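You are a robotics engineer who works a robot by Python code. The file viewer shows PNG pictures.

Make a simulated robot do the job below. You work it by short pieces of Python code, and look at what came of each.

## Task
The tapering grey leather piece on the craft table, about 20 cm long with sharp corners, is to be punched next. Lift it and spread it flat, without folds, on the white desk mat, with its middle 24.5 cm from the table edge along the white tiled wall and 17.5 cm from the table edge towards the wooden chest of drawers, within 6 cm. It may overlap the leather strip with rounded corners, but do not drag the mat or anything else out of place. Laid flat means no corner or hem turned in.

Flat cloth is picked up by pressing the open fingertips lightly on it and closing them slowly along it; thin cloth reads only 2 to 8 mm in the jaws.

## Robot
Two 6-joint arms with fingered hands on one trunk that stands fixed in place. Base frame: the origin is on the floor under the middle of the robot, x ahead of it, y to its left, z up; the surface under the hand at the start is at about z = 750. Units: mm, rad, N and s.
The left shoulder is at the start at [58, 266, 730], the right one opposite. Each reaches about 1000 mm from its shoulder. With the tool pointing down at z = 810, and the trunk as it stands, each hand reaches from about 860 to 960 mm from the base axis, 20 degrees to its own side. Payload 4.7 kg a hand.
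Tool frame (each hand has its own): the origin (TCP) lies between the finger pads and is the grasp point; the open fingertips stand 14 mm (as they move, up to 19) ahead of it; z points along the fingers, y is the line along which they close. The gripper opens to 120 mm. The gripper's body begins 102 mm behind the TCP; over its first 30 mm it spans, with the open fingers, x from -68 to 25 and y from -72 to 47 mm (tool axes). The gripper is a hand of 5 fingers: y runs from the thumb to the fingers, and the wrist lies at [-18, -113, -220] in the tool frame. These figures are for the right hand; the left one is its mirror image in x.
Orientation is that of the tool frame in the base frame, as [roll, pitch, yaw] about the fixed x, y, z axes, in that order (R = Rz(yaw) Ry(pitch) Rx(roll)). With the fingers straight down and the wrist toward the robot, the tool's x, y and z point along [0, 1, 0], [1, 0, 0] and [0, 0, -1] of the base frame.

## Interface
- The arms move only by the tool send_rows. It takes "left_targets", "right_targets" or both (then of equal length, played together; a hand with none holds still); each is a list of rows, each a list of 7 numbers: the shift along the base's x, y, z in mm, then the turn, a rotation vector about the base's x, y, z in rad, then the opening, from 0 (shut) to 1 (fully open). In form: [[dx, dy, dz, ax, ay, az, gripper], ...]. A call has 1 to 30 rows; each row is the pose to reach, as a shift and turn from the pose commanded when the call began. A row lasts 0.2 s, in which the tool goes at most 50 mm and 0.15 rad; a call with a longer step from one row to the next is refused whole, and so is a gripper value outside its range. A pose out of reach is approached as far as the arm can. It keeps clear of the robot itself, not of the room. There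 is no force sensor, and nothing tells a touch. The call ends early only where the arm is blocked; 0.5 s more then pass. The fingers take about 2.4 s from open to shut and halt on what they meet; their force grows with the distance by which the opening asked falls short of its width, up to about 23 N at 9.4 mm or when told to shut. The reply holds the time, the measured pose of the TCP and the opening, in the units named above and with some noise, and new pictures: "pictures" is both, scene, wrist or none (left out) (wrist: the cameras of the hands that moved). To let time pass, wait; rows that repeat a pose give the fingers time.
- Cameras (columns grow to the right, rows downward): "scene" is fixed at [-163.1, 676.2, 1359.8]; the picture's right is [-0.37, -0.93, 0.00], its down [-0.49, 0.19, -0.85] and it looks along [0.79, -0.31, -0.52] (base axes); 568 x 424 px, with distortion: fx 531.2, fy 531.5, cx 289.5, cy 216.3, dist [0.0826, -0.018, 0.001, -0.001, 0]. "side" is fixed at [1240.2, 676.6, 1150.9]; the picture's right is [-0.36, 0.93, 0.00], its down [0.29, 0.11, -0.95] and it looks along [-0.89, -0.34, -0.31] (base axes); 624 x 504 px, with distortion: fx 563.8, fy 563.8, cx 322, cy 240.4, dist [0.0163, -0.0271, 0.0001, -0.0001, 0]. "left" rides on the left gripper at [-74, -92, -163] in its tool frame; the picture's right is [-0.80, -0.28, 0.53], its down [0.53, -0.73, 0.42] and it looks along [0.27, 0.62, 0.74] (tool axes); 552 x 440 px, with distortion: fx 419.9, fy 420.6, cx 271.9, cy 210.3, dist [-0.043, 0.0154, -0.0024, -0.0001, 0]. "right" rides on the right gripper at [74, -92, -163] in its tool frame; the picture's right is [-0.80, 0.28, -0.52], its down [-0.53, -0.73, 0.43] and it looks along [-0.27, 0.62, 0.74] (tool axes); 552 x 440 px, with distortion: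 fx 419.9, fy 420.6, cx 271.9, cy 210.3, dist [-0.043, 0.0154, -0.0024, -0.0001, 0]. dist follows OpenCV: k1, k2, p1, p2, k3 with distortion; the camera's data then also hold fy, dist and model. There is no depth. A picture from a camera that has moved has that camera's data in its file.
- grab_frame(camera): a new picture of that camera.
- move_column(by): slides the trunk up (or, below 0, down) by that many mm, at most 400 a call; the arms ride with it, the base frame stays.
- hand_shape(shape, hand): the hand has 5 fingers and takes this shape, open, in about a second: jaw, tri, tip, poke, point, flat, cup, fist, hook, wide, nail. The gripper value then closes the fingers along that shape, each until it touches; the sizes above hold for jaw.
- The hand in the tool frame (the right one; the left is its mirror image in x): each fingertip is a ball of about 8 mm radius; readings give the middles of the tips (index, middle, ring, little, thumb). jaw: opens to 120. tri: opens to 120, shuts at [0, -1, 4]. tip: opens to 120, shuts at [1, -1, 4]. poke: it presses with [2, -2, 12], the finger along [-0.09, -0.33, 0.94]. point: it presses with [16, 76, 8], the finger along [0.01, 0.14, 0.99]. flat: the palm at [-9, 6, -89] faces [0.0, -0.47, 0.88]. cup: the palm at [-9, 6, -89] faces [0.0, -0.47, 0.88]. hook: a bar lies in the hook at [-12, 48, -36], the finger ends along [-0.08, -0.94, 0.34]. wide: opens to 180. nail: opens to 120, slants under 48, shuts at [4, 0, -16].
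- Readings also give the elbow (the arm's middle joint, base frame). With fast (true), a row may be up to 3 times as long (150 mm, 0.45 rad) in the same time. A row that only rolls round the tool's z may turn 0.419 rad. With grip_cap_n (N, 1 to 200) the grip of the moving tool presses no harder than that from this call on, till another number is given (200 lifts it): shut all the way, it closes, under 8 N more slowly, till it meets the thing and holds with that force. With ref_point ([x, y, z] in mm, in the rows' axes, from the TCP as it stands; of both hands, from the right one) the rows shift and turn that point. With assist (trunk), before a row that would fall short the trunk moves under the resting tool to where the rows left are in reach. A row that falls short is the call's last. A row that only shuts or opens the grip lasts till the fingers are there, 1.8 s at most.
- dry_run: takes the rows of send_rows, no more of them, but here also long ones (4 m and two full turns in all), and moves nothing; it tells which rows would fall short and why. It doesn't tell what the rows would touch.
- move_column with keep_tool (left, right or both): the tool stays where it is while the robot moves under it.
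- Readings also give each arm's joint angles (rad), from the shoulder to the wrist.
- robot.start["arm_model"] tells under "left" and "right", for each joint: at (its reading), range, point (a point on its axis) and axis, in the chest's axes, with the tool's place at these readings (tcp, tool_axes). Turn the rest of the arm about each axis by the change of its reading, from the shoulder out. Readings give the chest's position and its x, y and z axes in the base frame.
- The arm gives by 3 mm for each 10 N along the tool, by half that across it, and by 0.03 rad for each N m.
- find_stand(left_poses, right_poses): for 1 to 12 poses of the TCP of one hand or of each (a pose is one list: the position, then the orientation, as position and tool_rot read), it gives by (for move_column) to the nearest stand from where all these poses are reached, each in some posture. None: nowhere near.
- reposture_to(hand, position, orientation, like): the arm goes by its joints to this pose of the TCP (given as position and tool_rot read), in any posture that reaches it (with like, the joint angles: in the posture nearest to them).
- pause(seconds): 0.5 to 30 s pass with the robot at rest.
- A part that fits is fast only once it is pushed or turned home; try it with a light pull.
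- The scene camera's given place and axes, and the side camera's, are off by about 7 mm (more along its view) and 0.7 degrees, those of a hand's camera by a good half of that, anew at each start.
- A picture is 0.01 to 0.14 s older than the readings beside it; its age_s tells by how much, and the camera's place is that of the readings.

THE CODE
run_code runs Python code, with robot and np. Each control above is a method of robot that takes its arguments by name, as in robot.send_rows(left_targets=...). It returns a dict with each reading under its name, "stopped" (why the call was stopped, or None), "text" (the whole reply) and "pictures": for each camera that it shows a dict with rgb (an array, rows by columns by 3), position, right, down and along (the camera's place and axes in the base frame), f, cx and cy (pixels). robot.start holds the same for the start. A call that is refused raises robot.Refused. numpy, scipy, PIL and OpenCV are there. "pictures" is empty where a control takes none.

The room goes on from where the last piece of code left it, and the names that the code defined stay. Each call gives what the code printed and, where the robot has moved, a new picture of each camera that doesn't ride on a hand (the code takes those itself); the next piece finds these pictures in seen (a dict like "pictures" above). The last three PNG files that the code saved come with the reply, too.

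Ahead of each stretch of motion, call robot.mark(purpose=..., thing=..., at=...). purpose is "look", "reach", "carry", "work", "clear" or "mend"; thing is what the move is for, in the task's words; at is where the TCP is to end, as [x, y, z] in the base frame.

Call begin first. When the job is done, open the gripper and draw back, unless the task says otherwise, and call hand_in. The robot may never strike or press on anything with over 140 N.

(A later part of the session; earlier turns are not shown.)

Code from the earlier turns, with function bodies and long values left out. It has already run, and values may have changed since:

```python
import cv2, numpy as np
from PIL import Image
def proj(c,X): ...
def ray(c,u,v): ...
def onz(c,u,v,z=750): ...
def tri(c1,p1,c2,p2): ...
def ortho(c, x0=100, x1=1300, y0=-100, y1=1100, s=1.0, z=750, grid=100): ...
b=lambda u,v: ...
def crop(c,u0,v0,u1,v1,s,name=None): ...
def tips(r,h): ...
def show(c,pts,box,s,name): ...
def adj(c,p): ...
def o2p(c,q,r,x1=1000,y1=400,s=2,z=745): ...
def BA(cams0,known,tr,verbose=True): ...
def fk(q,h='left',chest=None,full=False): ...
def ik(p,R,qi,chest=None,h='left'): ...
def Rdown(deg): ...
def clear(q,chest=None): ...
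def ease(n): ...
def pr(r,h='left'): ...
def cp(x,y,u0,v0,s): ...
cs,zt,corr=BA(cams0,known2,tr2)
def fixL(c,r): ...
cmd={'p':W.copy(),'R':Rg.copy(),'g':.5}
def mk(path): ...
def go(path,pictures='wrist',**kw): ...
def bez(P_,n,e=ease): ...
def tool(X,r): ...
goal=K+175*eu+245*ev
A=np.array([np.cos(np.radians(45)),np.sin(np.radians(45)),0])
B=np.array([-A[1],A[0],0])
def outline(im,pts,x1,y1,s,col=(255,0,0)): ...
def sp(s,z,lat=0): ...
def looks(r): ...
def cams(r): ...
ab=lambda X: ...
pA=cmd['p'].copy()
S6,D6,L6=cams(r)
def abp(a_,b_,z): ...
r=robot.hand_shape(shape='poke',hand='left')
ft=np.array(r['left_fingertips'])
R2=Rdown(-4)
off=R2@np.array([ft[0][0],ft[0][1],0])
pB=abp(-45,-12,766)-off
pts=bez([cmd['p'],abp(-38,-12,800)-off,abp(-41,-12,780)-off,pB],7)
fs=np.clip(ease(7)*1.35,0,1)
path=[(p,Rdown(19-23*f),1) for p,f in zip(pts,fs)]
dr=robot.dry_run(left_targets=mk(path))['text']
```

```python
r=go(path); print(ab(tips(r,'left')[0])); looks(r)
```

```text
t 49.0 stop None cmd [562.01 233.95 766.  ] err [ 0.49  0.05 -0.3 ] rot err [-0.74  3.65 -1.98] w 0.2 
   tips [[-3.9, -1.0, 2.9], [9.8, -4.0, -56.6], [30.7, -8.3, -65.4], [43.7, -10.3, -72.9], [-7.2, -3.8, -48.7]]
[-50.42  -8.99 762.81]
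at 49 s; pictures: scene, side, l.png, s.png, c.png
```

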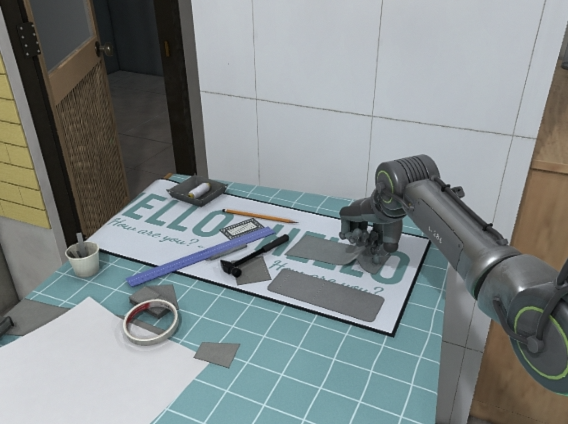

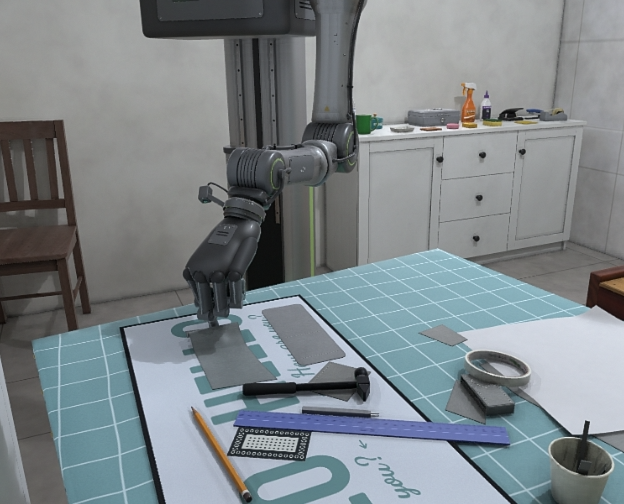

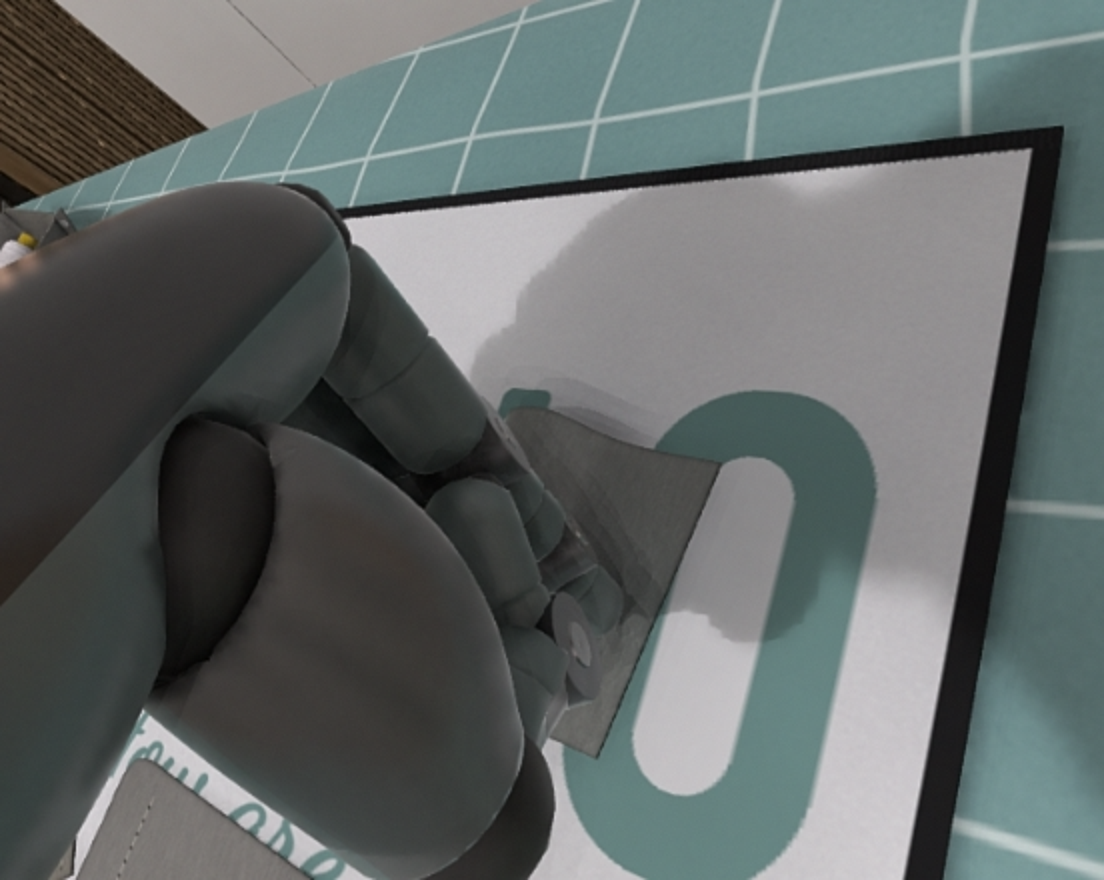

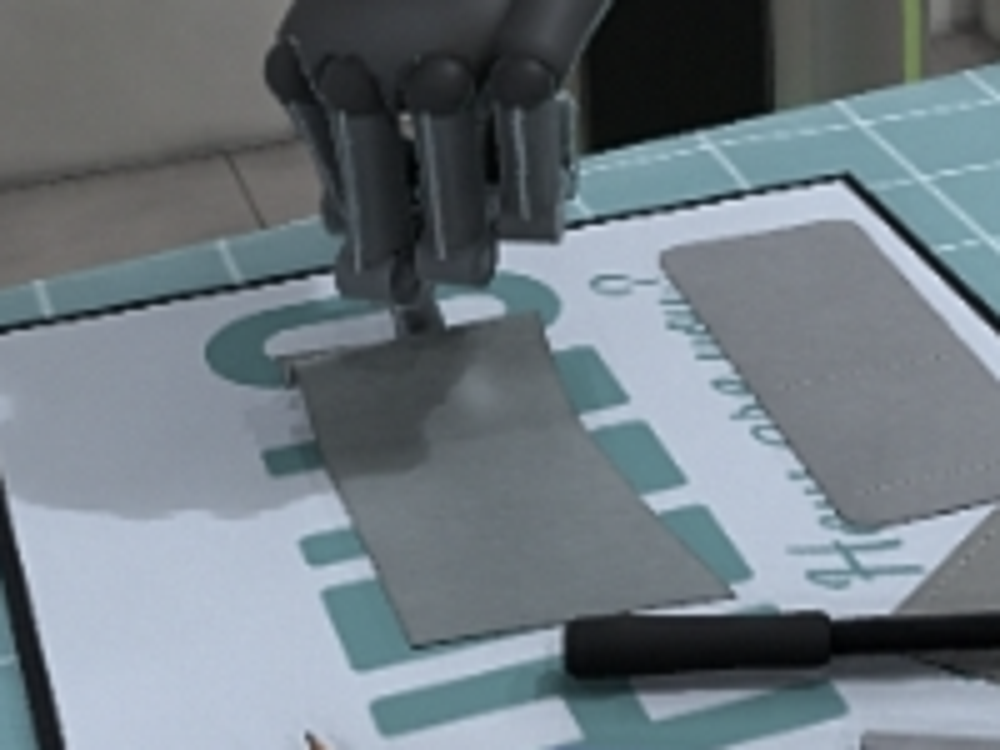

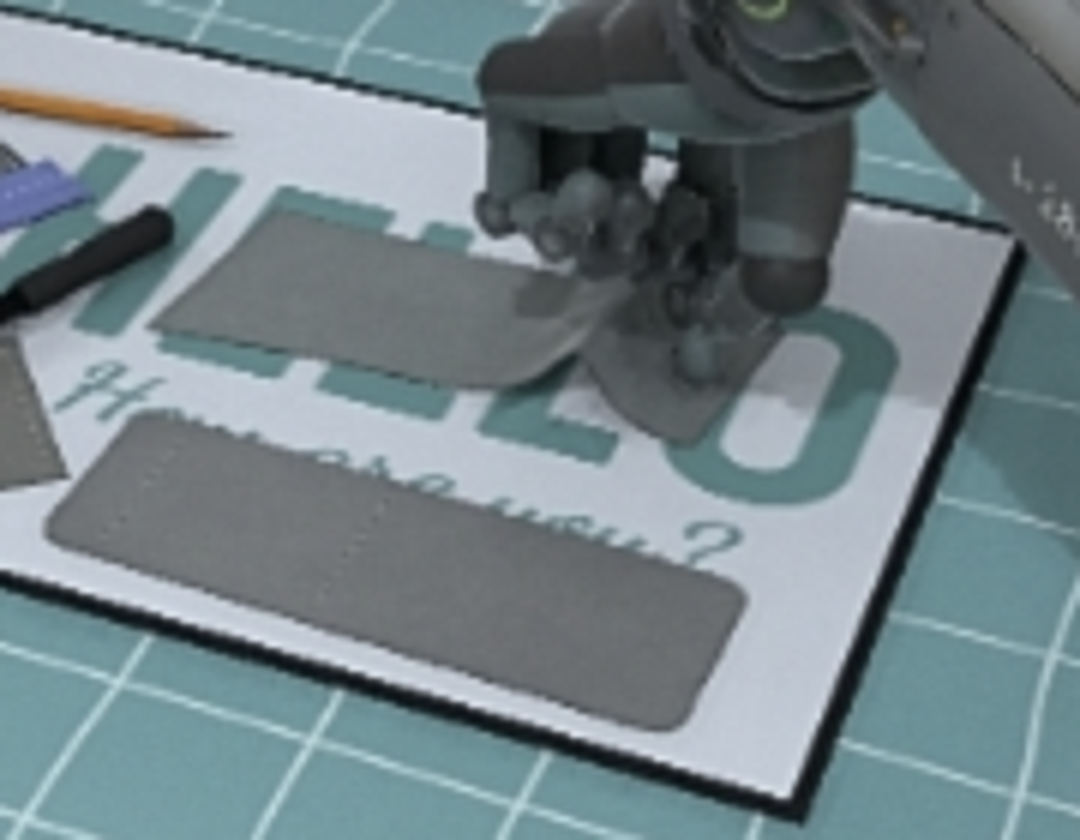

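```python
pC=cmd['p'].copy(); pC[2]=764
dirn=-A+0.08*B
path=[(pC,R2,1)]+[(pC+dirn*s,R2,1) for s in (2,6,10,14,18)]
dr=robot.dry_run(left_targets=mk(path))['text']; print(dr)
if dr.startswith('every row'):
    r=go(path); print(ab(tips(r,'left')[0])); looks(r)
```

```text
every row is in reach
left fingertips at the last pose, as now bent (base frame): [[547.0, 221.0, 761.0], [544.0, 234.0, 820.0], [543.0, 254.0, 829.0], [542.0, 268.0, 837.0], [544.0, 217.0, 813.0]]
t 50.9 stop None cmd [548.26 222.24 764.  ] err [ 0.74 -1.24  0.7 ] rot err [-3.95  0.87 -1.98] w 0.2 
   tips [[-3.9, -1.0, 2.9], [9.8, -4.0, -56.6], [30.7, -8.3, -65.4], [43.7, -10.3, -72.9], [-7.2, -3.8, -48.7]]
[-69.16  -8.64 761.82]
at 51 s; pictures: scene, side, l.png, s.png, c.png
```

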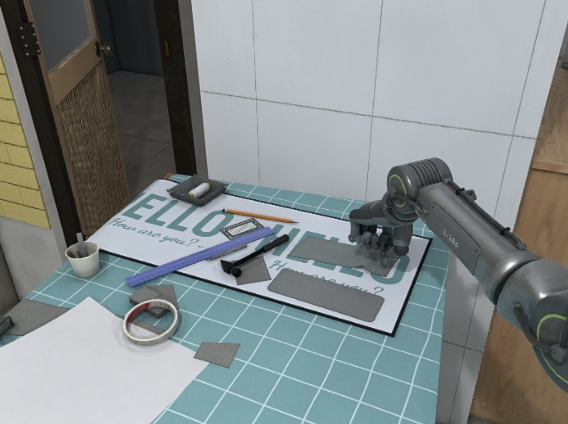

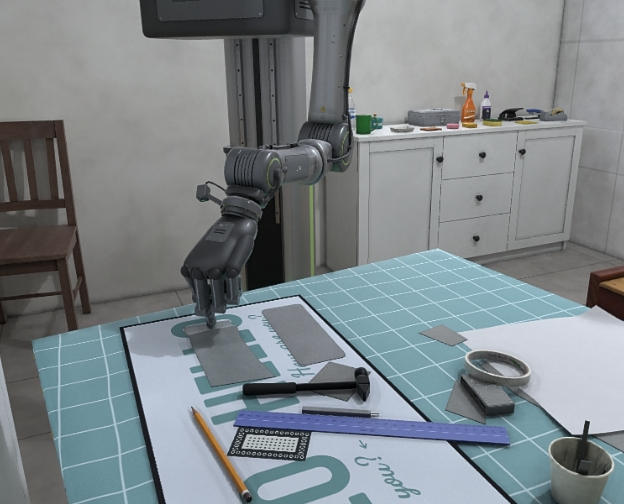

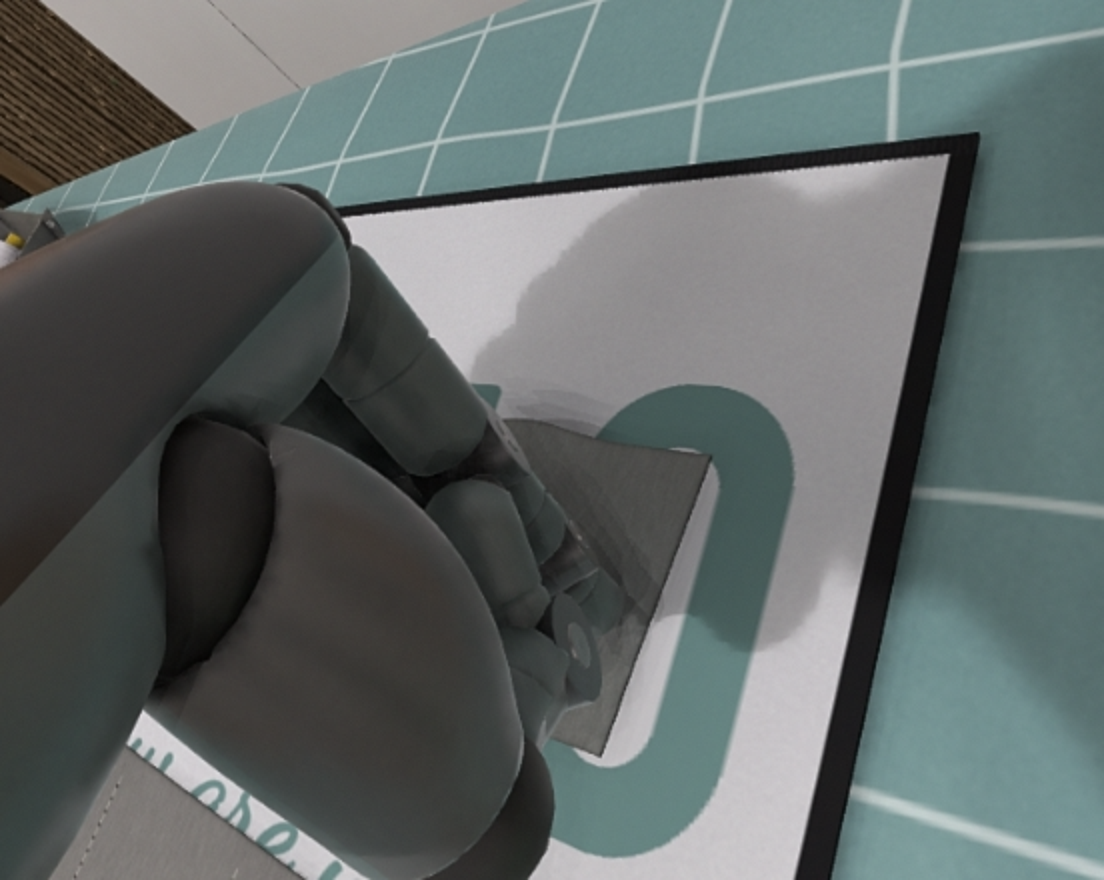

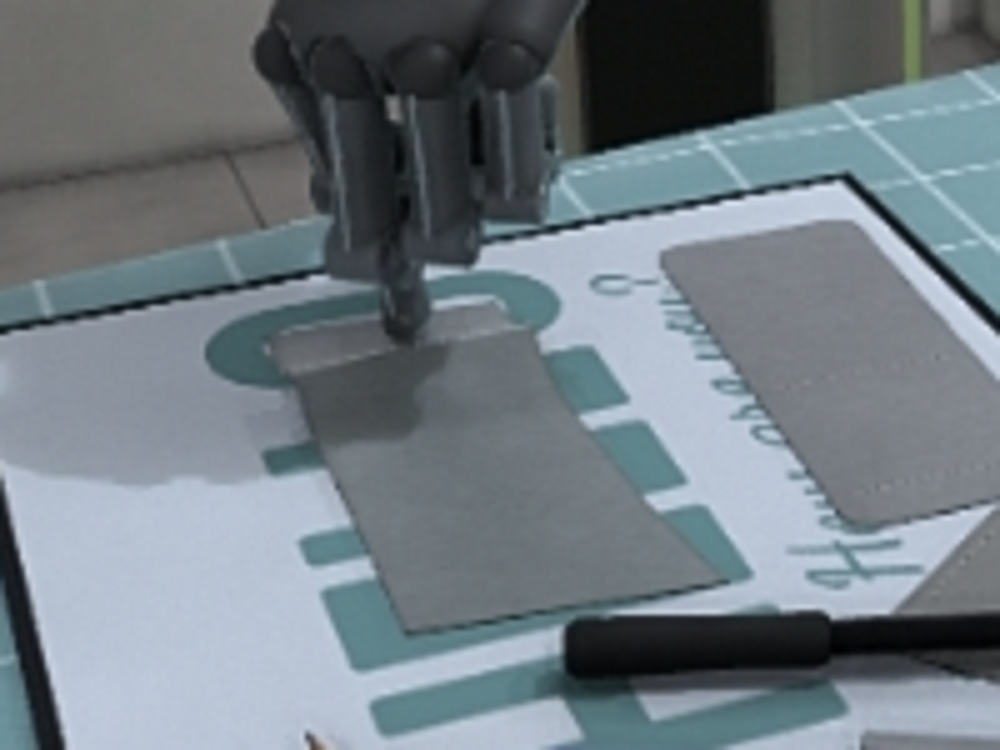

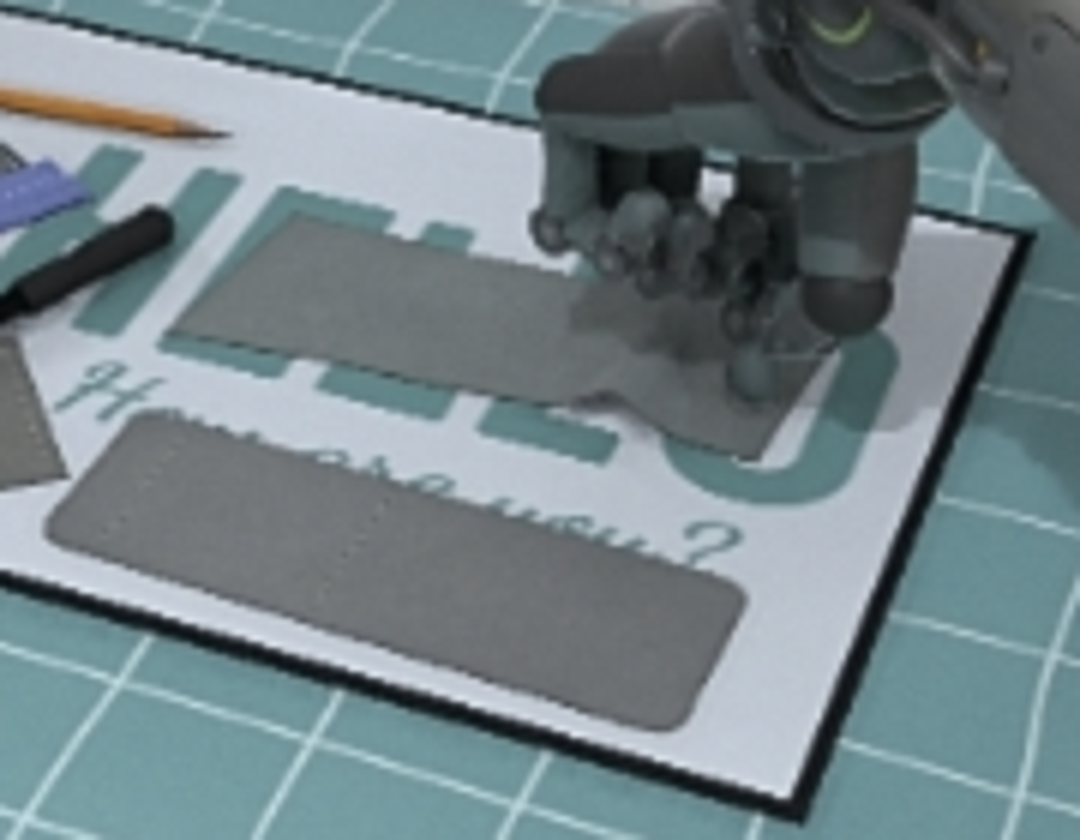

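```python
pD=cmd['p'].copy()
path=[(pD+dirn*s+np.array([0,0,dz]),R2,1) for s,dz in ((2,0),(6,0),(10,0),(13,0),(15,1.5),(16.5,7))]
pE=path[-1][0]
path+=[(pE+np.array(d),R2,1) for d in ([0,2,14],[2,6,30],[3,9,40])]
dr=robot.dry_run(left_targets=mk(path))['text']; print(dr)
if dr.startswith('every row'):
    r=go(path); print(ab(tips(r,'left')[0])); looks(r)
```

```text
every row is in reach
left fingertips at the last pose, as now bent (base frame): [[538.0, 219.0, 808.0], [535.0, 232.0, 867.0], [533.0, 253.0, 876.0], [532.0, 267.0, 884.0], [534.0, 215.0, 860.0]]
t 53.3 stop None cmd [538.66 220.5  811.  ] err [ 0.04  1.4  -1.5 ] rot err [-1.81  2.73 -0.99] w 0.2 
   tips [[-2.6, 1.2, 4.7], [9.8, -4.0, -56.6], [30.7, -8.3, -65.4], [43.7, -10.3, -72.9], [-7.2, -3.8, -48.7]]
[-73.39  -1.53 804.8 ]
at 53 s; pictures: scene, side, l.png, s.png, c.png
```

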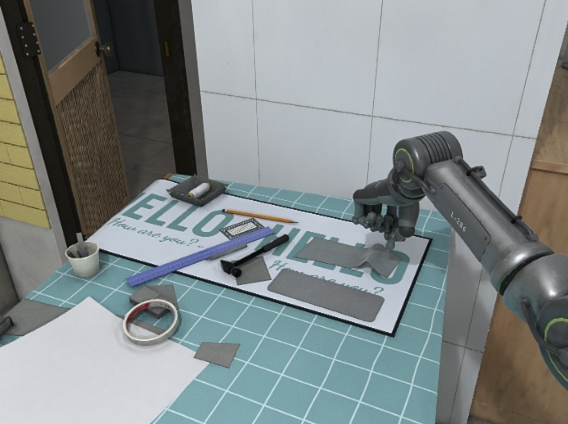

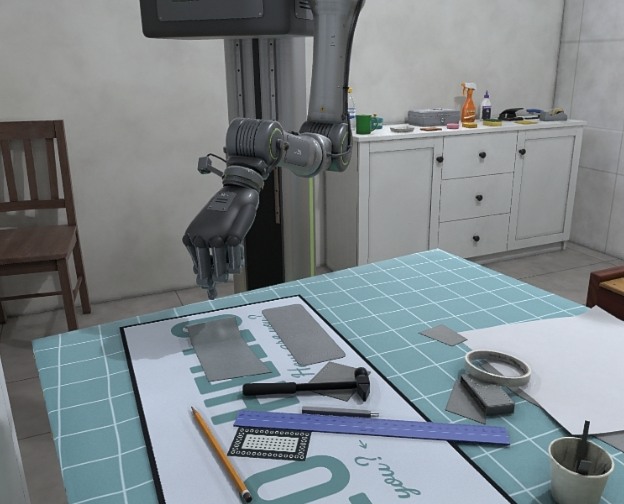

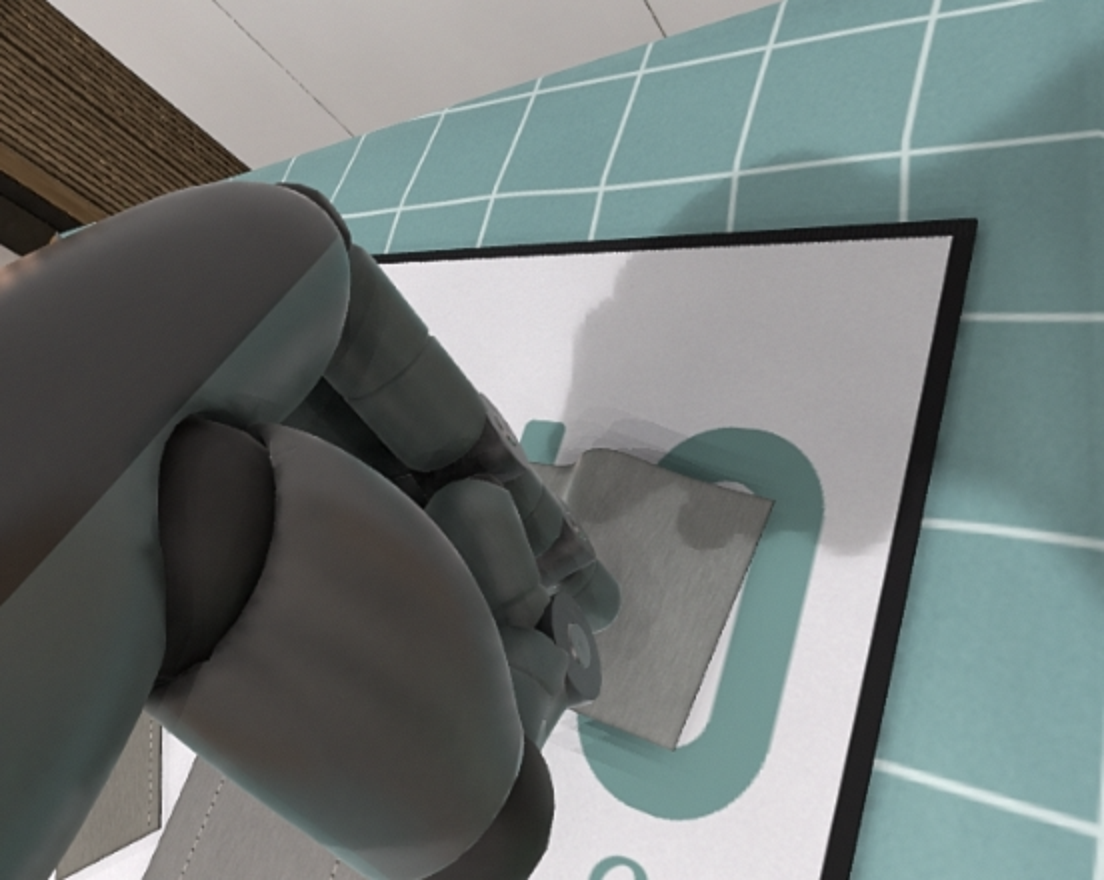

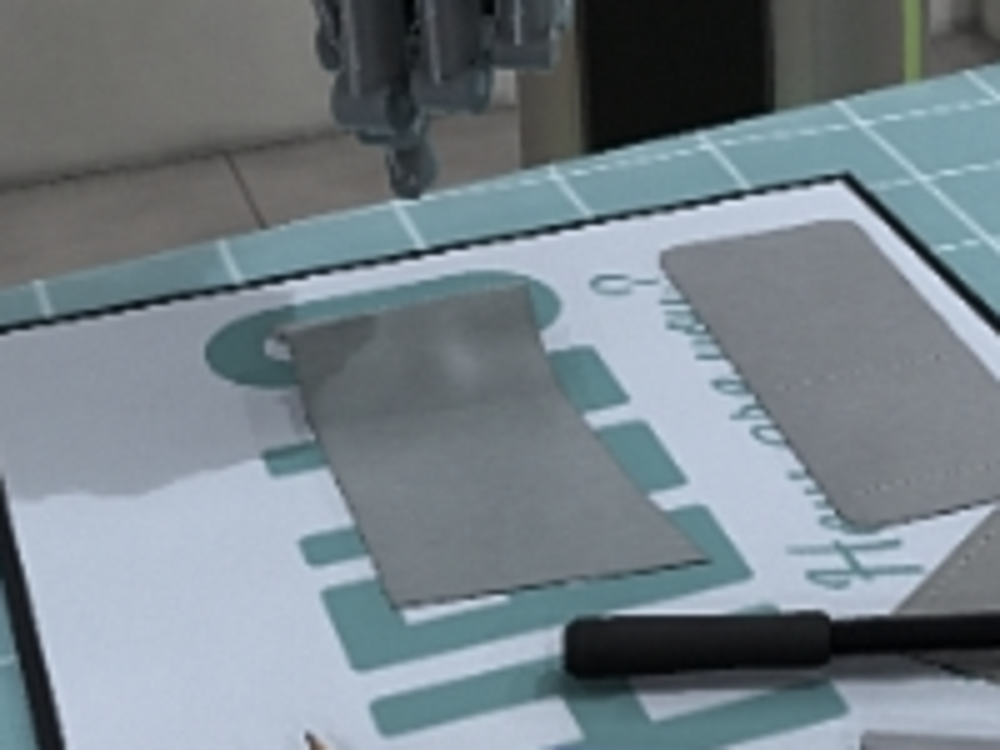

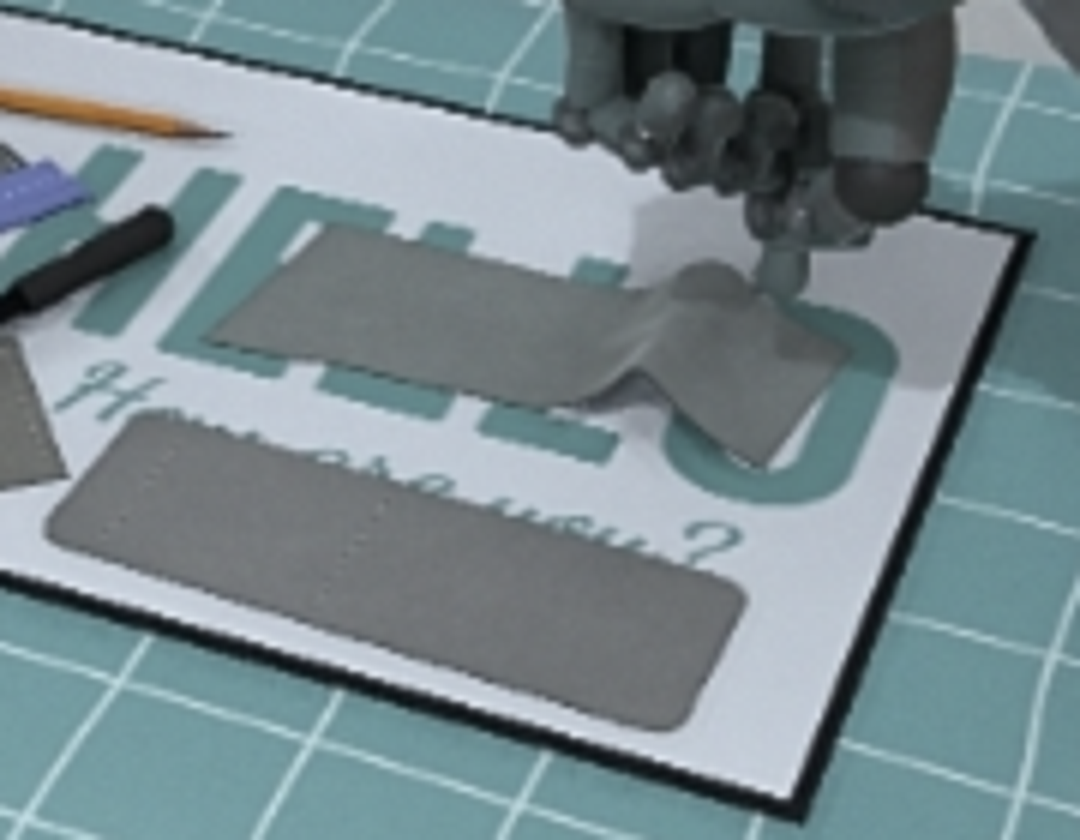

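```python
def avg(cam,n=4):
    fs=[robot.grab_frame(camera=cam)['pictures'][cam] for _ in range(n)]
    c=dict(fs[-1]); c['rgb']=np.mean([f['rgb'] for f in fs],0).round().astype(np.uint8); return c
Sa=adj(avg('scene'),corr['S']); Da=adj(avg('side'),corr['D']); La=fixL(avg('left'),r)
r=robot.pause(seconds=8); print(r['time_s'])
Sb=adj(avg('scene'),corr['S']); Db=adj(avg('side'),corr['D']); Lb=fixL(avg('left'),r)
Image.fromarray(np.vstack([crop(Sa,285,230,415,290,10),crop(Sb,285,230,415,290,10)])).save('c.png')
Image.fromarray(np.hstack([crop(La,240,190,420,400,4),crop(Lb,240,190,420,400,4)])).save('l.png')
Image.fromarray(np.hstack([crop(Da,170,300,290,395,7),crop(Db,170,300,290,395,7)])).save('s.png')
```

```text
61.3
at 61 s; pictures: scene, side, c.png, l.png, s.png
```

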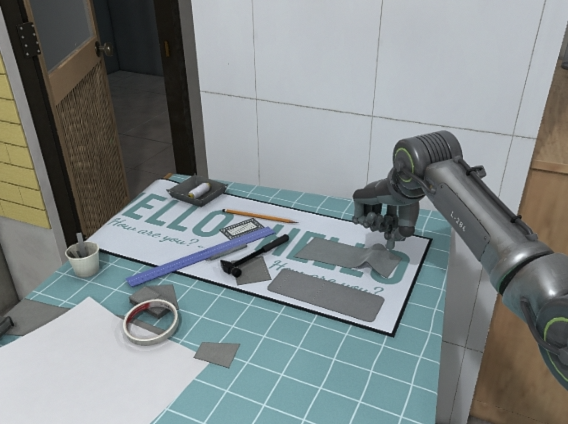

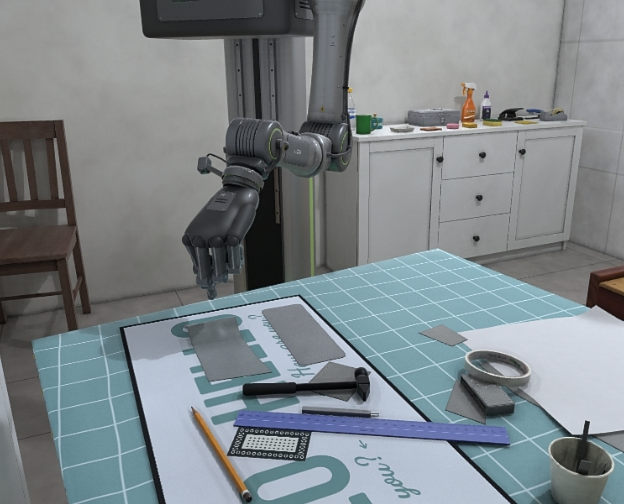

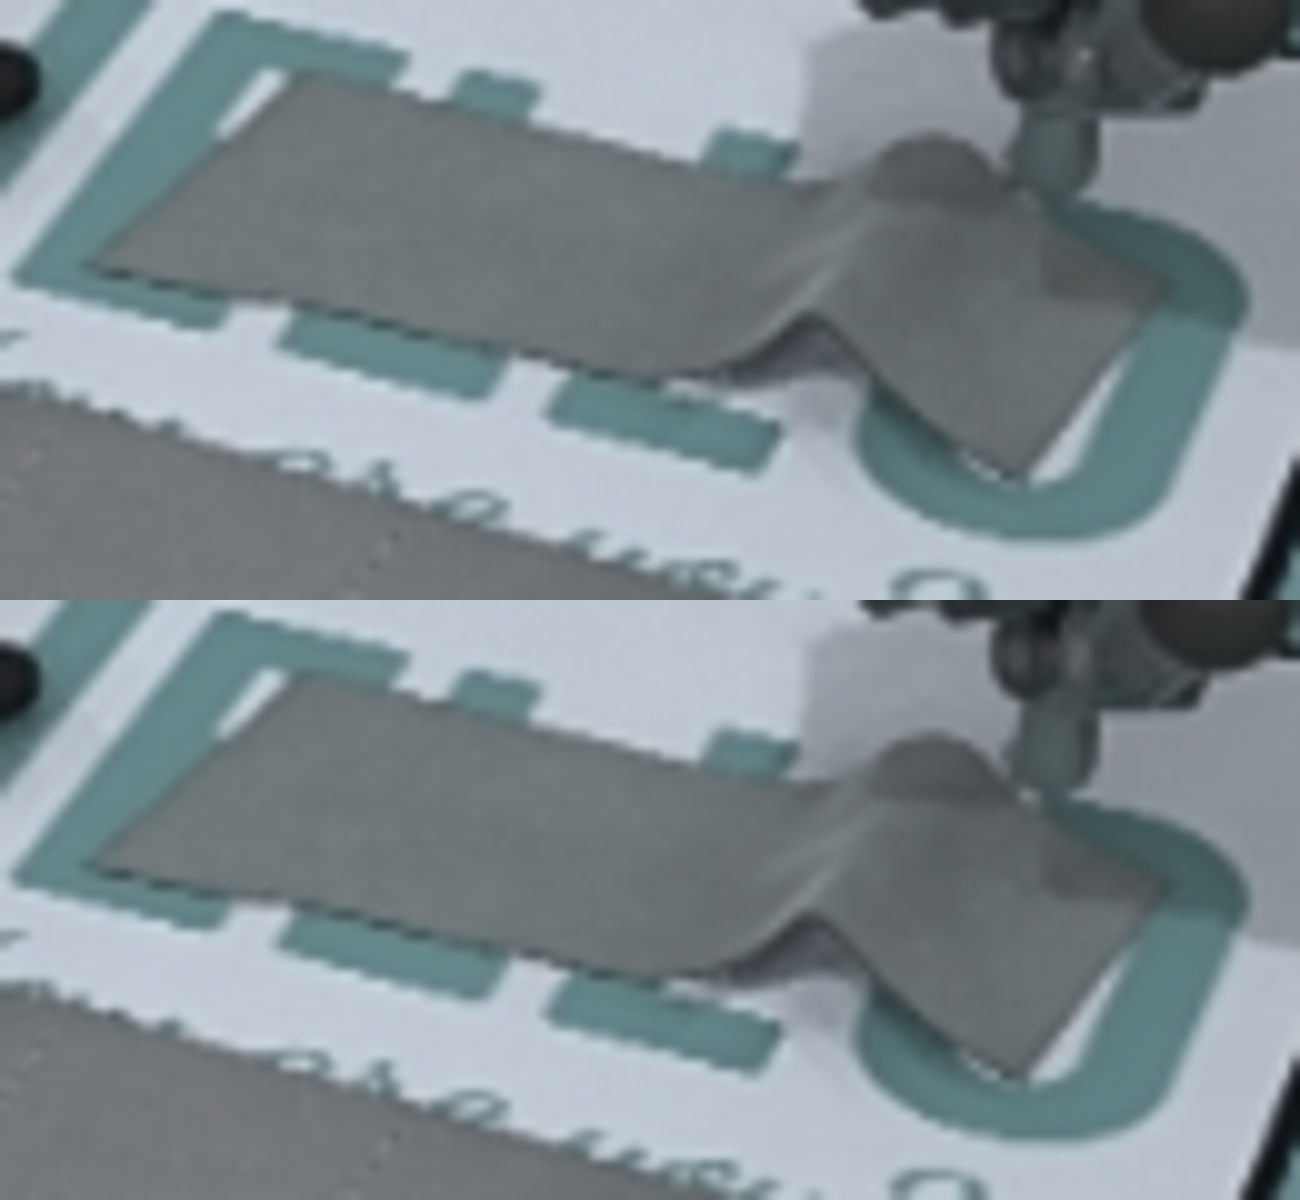

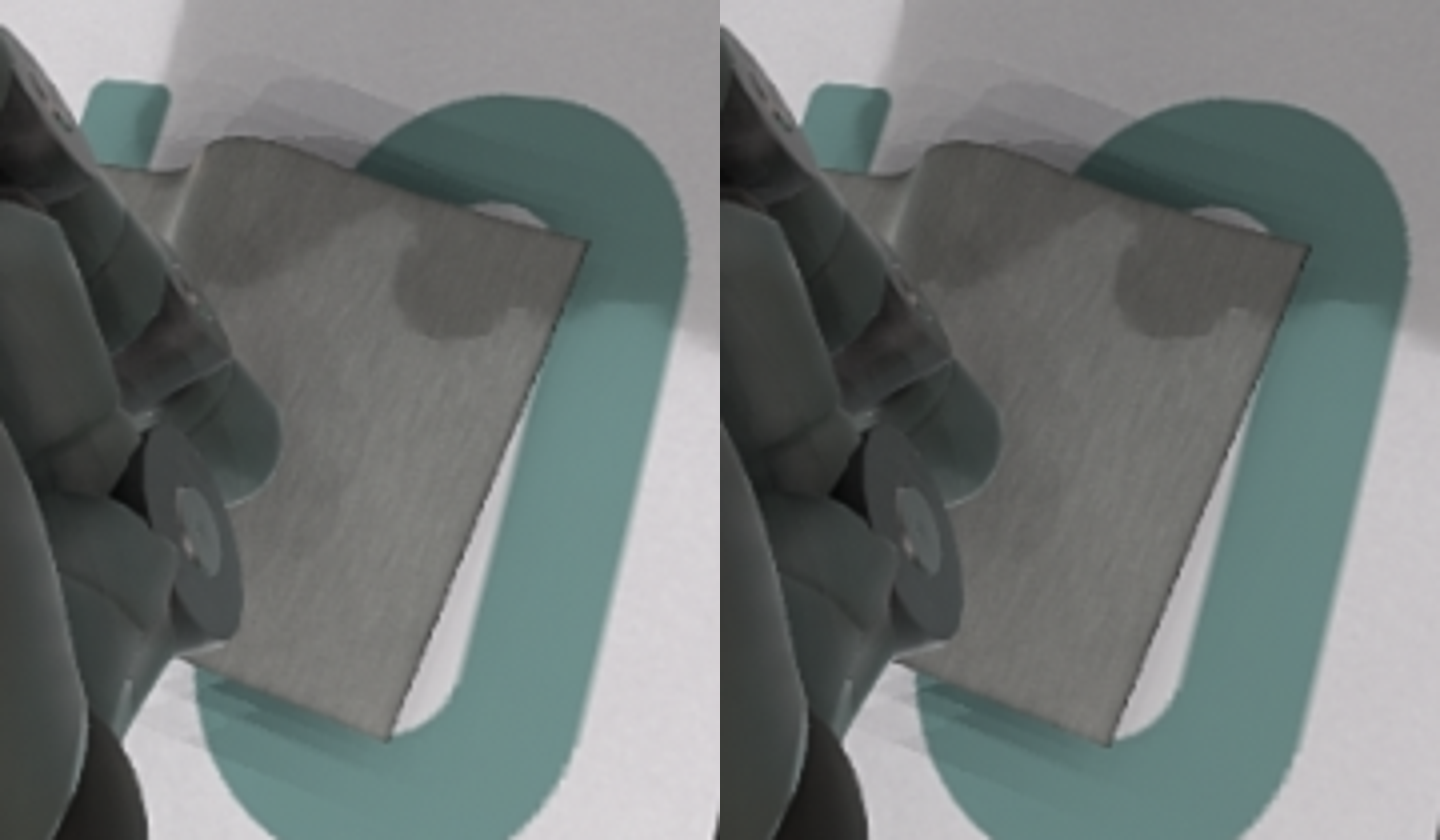

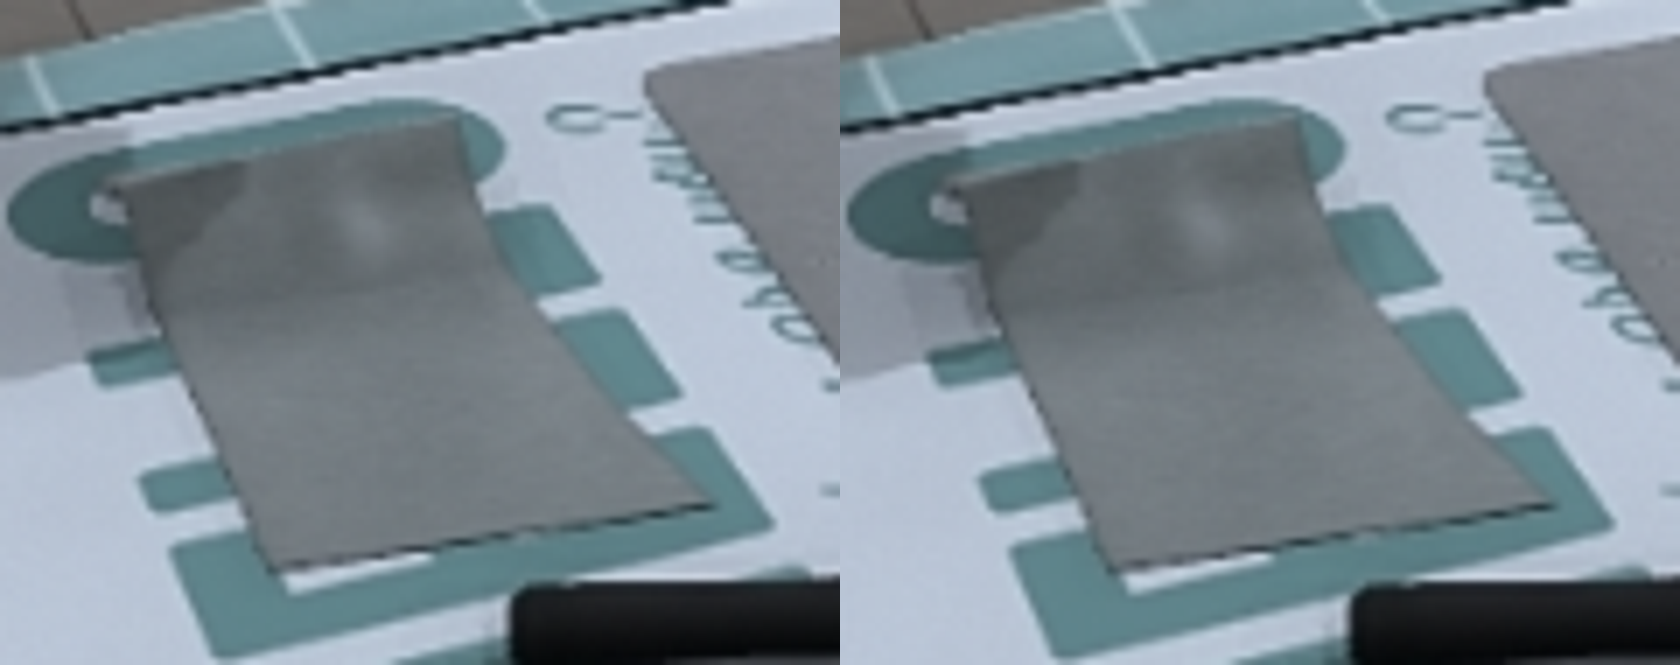

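```python
X,e=tri(Sb,cp(815,312,285,230,10),Db,cp(458,120,170,300,7)); print('crestB',ab(X),e)
X,e=tri(Sb,cp(930,135,285,230,10),Lb,cp(962-720,143,240,190,4)); print('crestA',ab(X),e)
X,e=tri(Sb,cp(930,135,285,230,10),Db,cp(125,188,170,300,7)); print('crestA',ab(X),e)
for n,s in [('nearB',(1018,483)),('nearA',(1175,285)),('farB',(82,270)),('farA',(300,70))]: print(n,ab(onz(Sb,*cp(*s,285,230,10),752.5)))
```

```text
crestB [-37.25  24.3  776.18] [np.float64(0.5097226357843453), np.float64(0.5097226357841047)]
crestA [-37.73 -52.01 769.63] [np.float64(0.3879804649220898), np.float64(0.3879804649221143)]
crestA [-39.38 -48.03 772.88] [np.float64(0.7949043940271934), np.float64(0.7949043940270524)]
nearB [-78.74  27.71 752.5 ]
nearA [-89.78 -45.38 752.5 ]
farB [105.85  34.95 752.5 ]
farA [ 93.42 -48.37 752.5 ]
at 61 s; pictures: none, as the robot has not moved
```

```python
off=R2@np.array([-2.6,1.2,0])
robot.mark(purpose='mend',thing='tapering grey leather piece (press the crease flat)',at=[float(v) for v in abp(-44,-11,763.5)-off])
pts=bez([cmd['p'],abp(-45,-9,812)-off,abp(-37,-11,806)-off,abp(-37.5,-11,790)-off],5,lambda n:(np.arange(1,n+1)/n)**1.3)
pts+=[abp(a_,-11,z)-off for a_,z in ((-39.5,783),(-42,776),(-43.5,770),(-44,766),(-44,763.5))]
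path=[(p,R2,1) for p in pts]
dr=robot.dry_run(left_targets=mk(path))['text']; print(dr)
def looks2(r):
    Sx=avg('scene',3); Dx=avg('side',3)
    crop(Sx,285,230,415,290,10,'c.png'); crop(Dx,170,300,290,395,8,'s.png'); crop(avg('left',2),200,140,460,420,4,'l.png')
if dr.startswith('every row'):
    r=go(path); print(ab(tips(r,'left')[0])); looks2(r)
```

```text
every row is in reach
left fingertips at the last pose, as now bent (base frame): [[567.0, 234.0, 759.0], [562.0, 248.0, 819.0], [560.0, 268.0, 828.0], [559.0, 282.0, 836.0], [562.0, 231.0, 812.0]]
t 63.6 stop None cmd [566.16 235.97 763.5 ] err [1.14 1.63 1.7 ] rot err [-1.81  2.73 -0.99] w 0.2 
   tips [[-3.1, -0.5, 4.3], [9.8, -4.0, -56.6], [30.7, -8.3, -65.4], [43.7, -10.3, -72.9], [-7.2, -3.8, -48.7]]
[-43.55  -9.69 760.91]
at 64 s; pictures: scene, side, c.png, s.png, l.png
```

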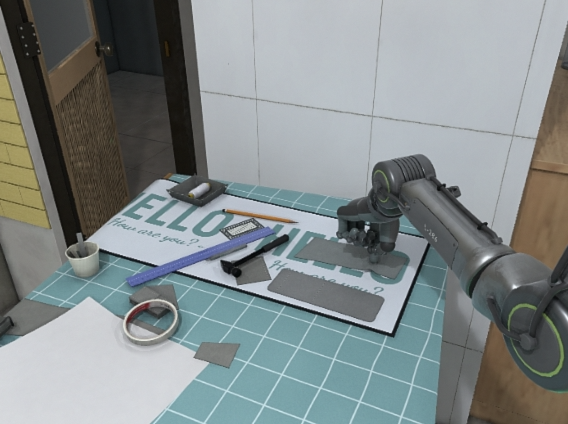

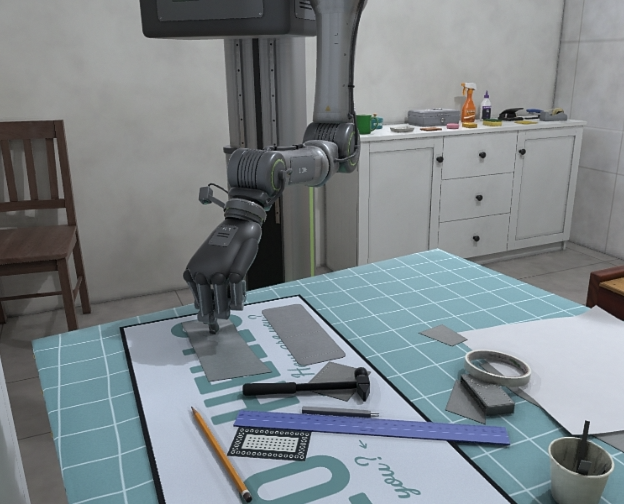

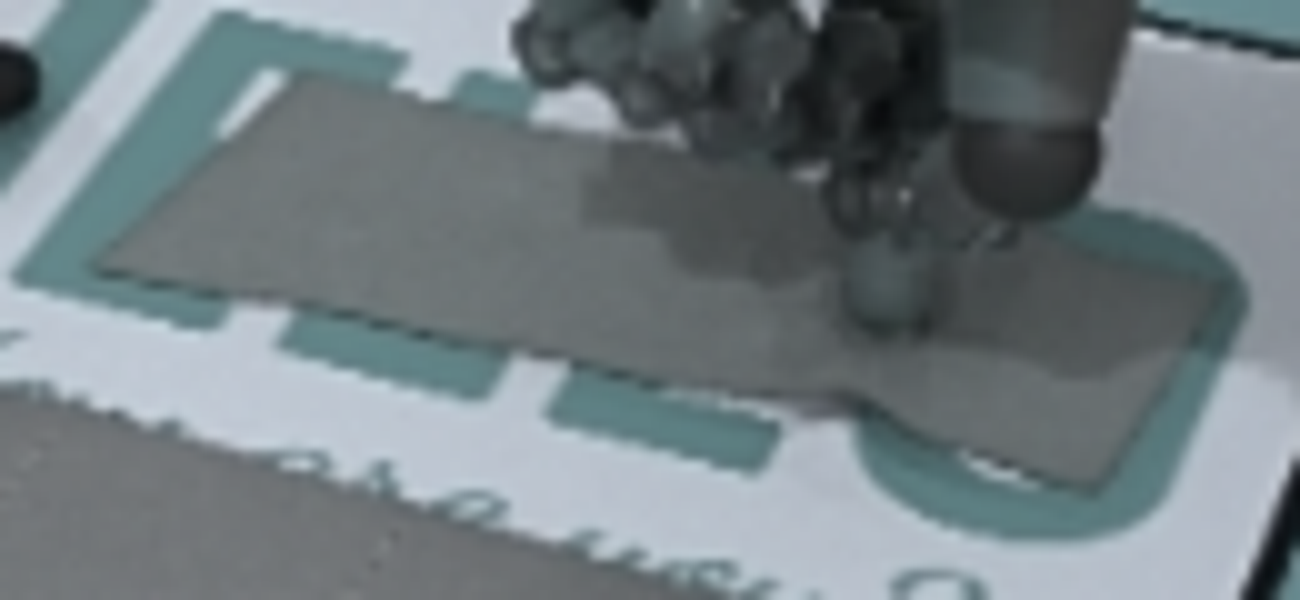

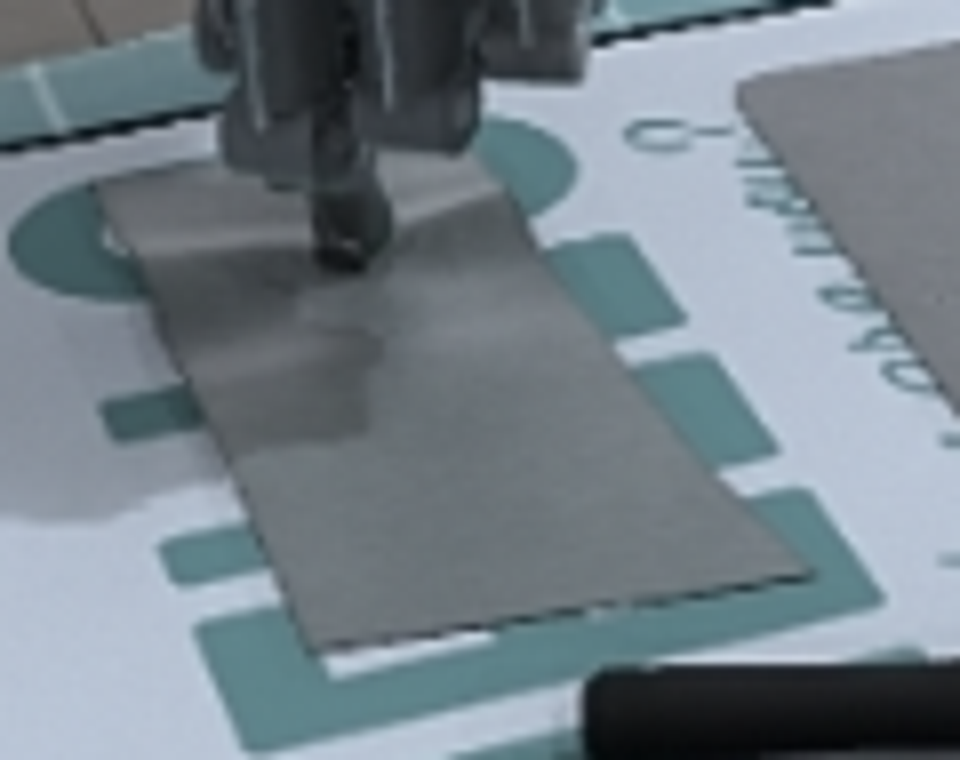

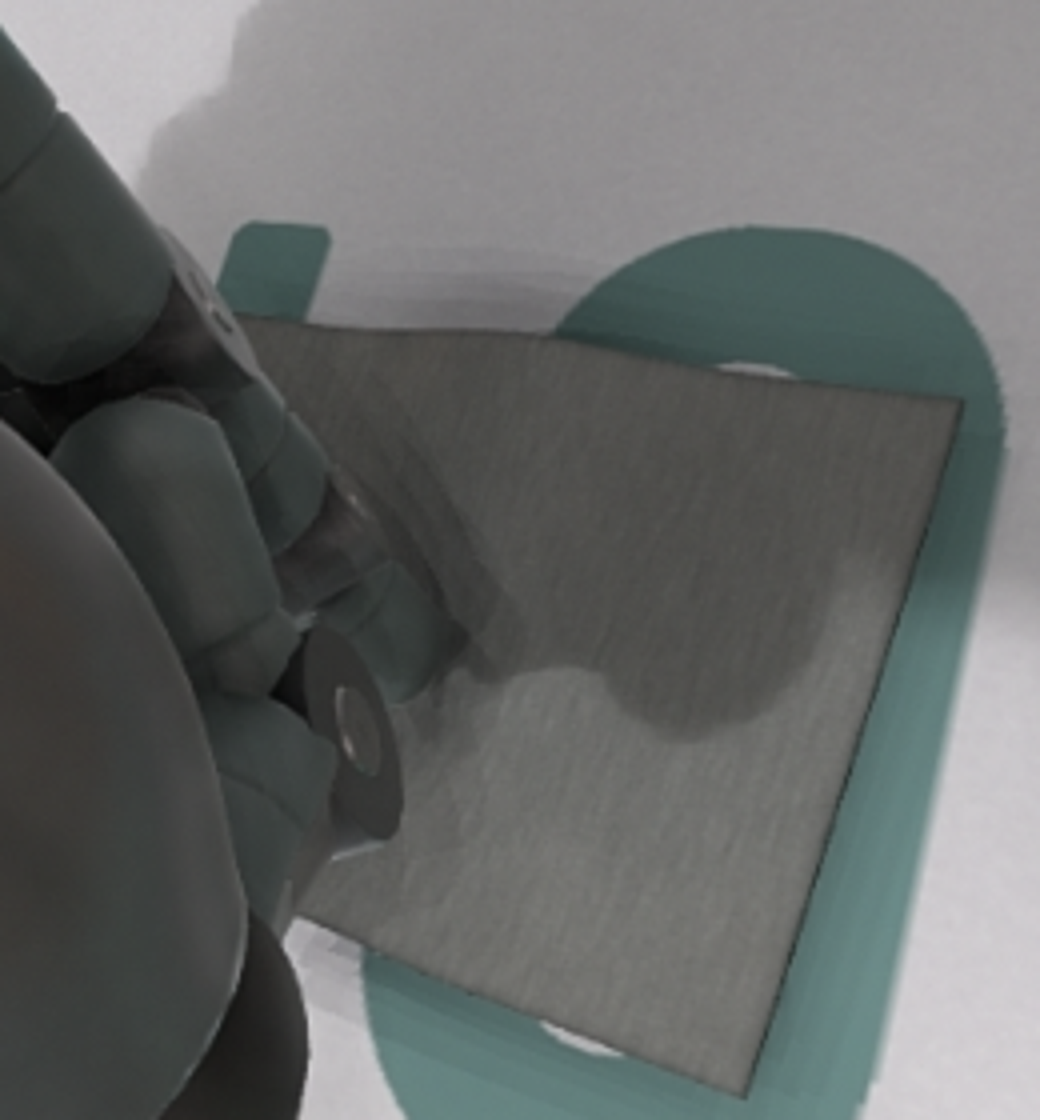

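```python
Sa=avg('scene'); La=avg('left')
r=robot.pause(seconds=6)
Sb=avg('scene'); Lb=avg('left')
pF=cmd['p'].copy()
path=[(pF+np.array([0,0,dz]),R2,1) for dz in (3,9,18,28,35,38)]
r=go(path)
Sx=avg('scene'); Lx=avg('left')
Image.fromarray(np.vstack([crop(c,320,235,415,287,9) for c in (Sa,Sb,Sx)])).save('c.png')
Image.fromarray(np.hstack([crop(c,240,190,460,420,3) for c in (La,Lb,Lx)])).save('l.png')
crop(avg('side'),170,300,290,395,8,'s.png')
```

```text
t 71.2 stop None cmd [566.16 235.97 801.5 ] err [0.74 2.23 0.9 ] rot err [-1.81  2.73 -0.99] w 0.2 
   tips [[-3.0, 1.4, 3.6], [9.8, -4.0, -56.6], [30.7, -8.3, -65.4], [43.7, -10.3, -72.9], [-7.2, -3.8, -48.7]]
at 71 s; pictures: scene, side, c.png, l.png, s.png
```

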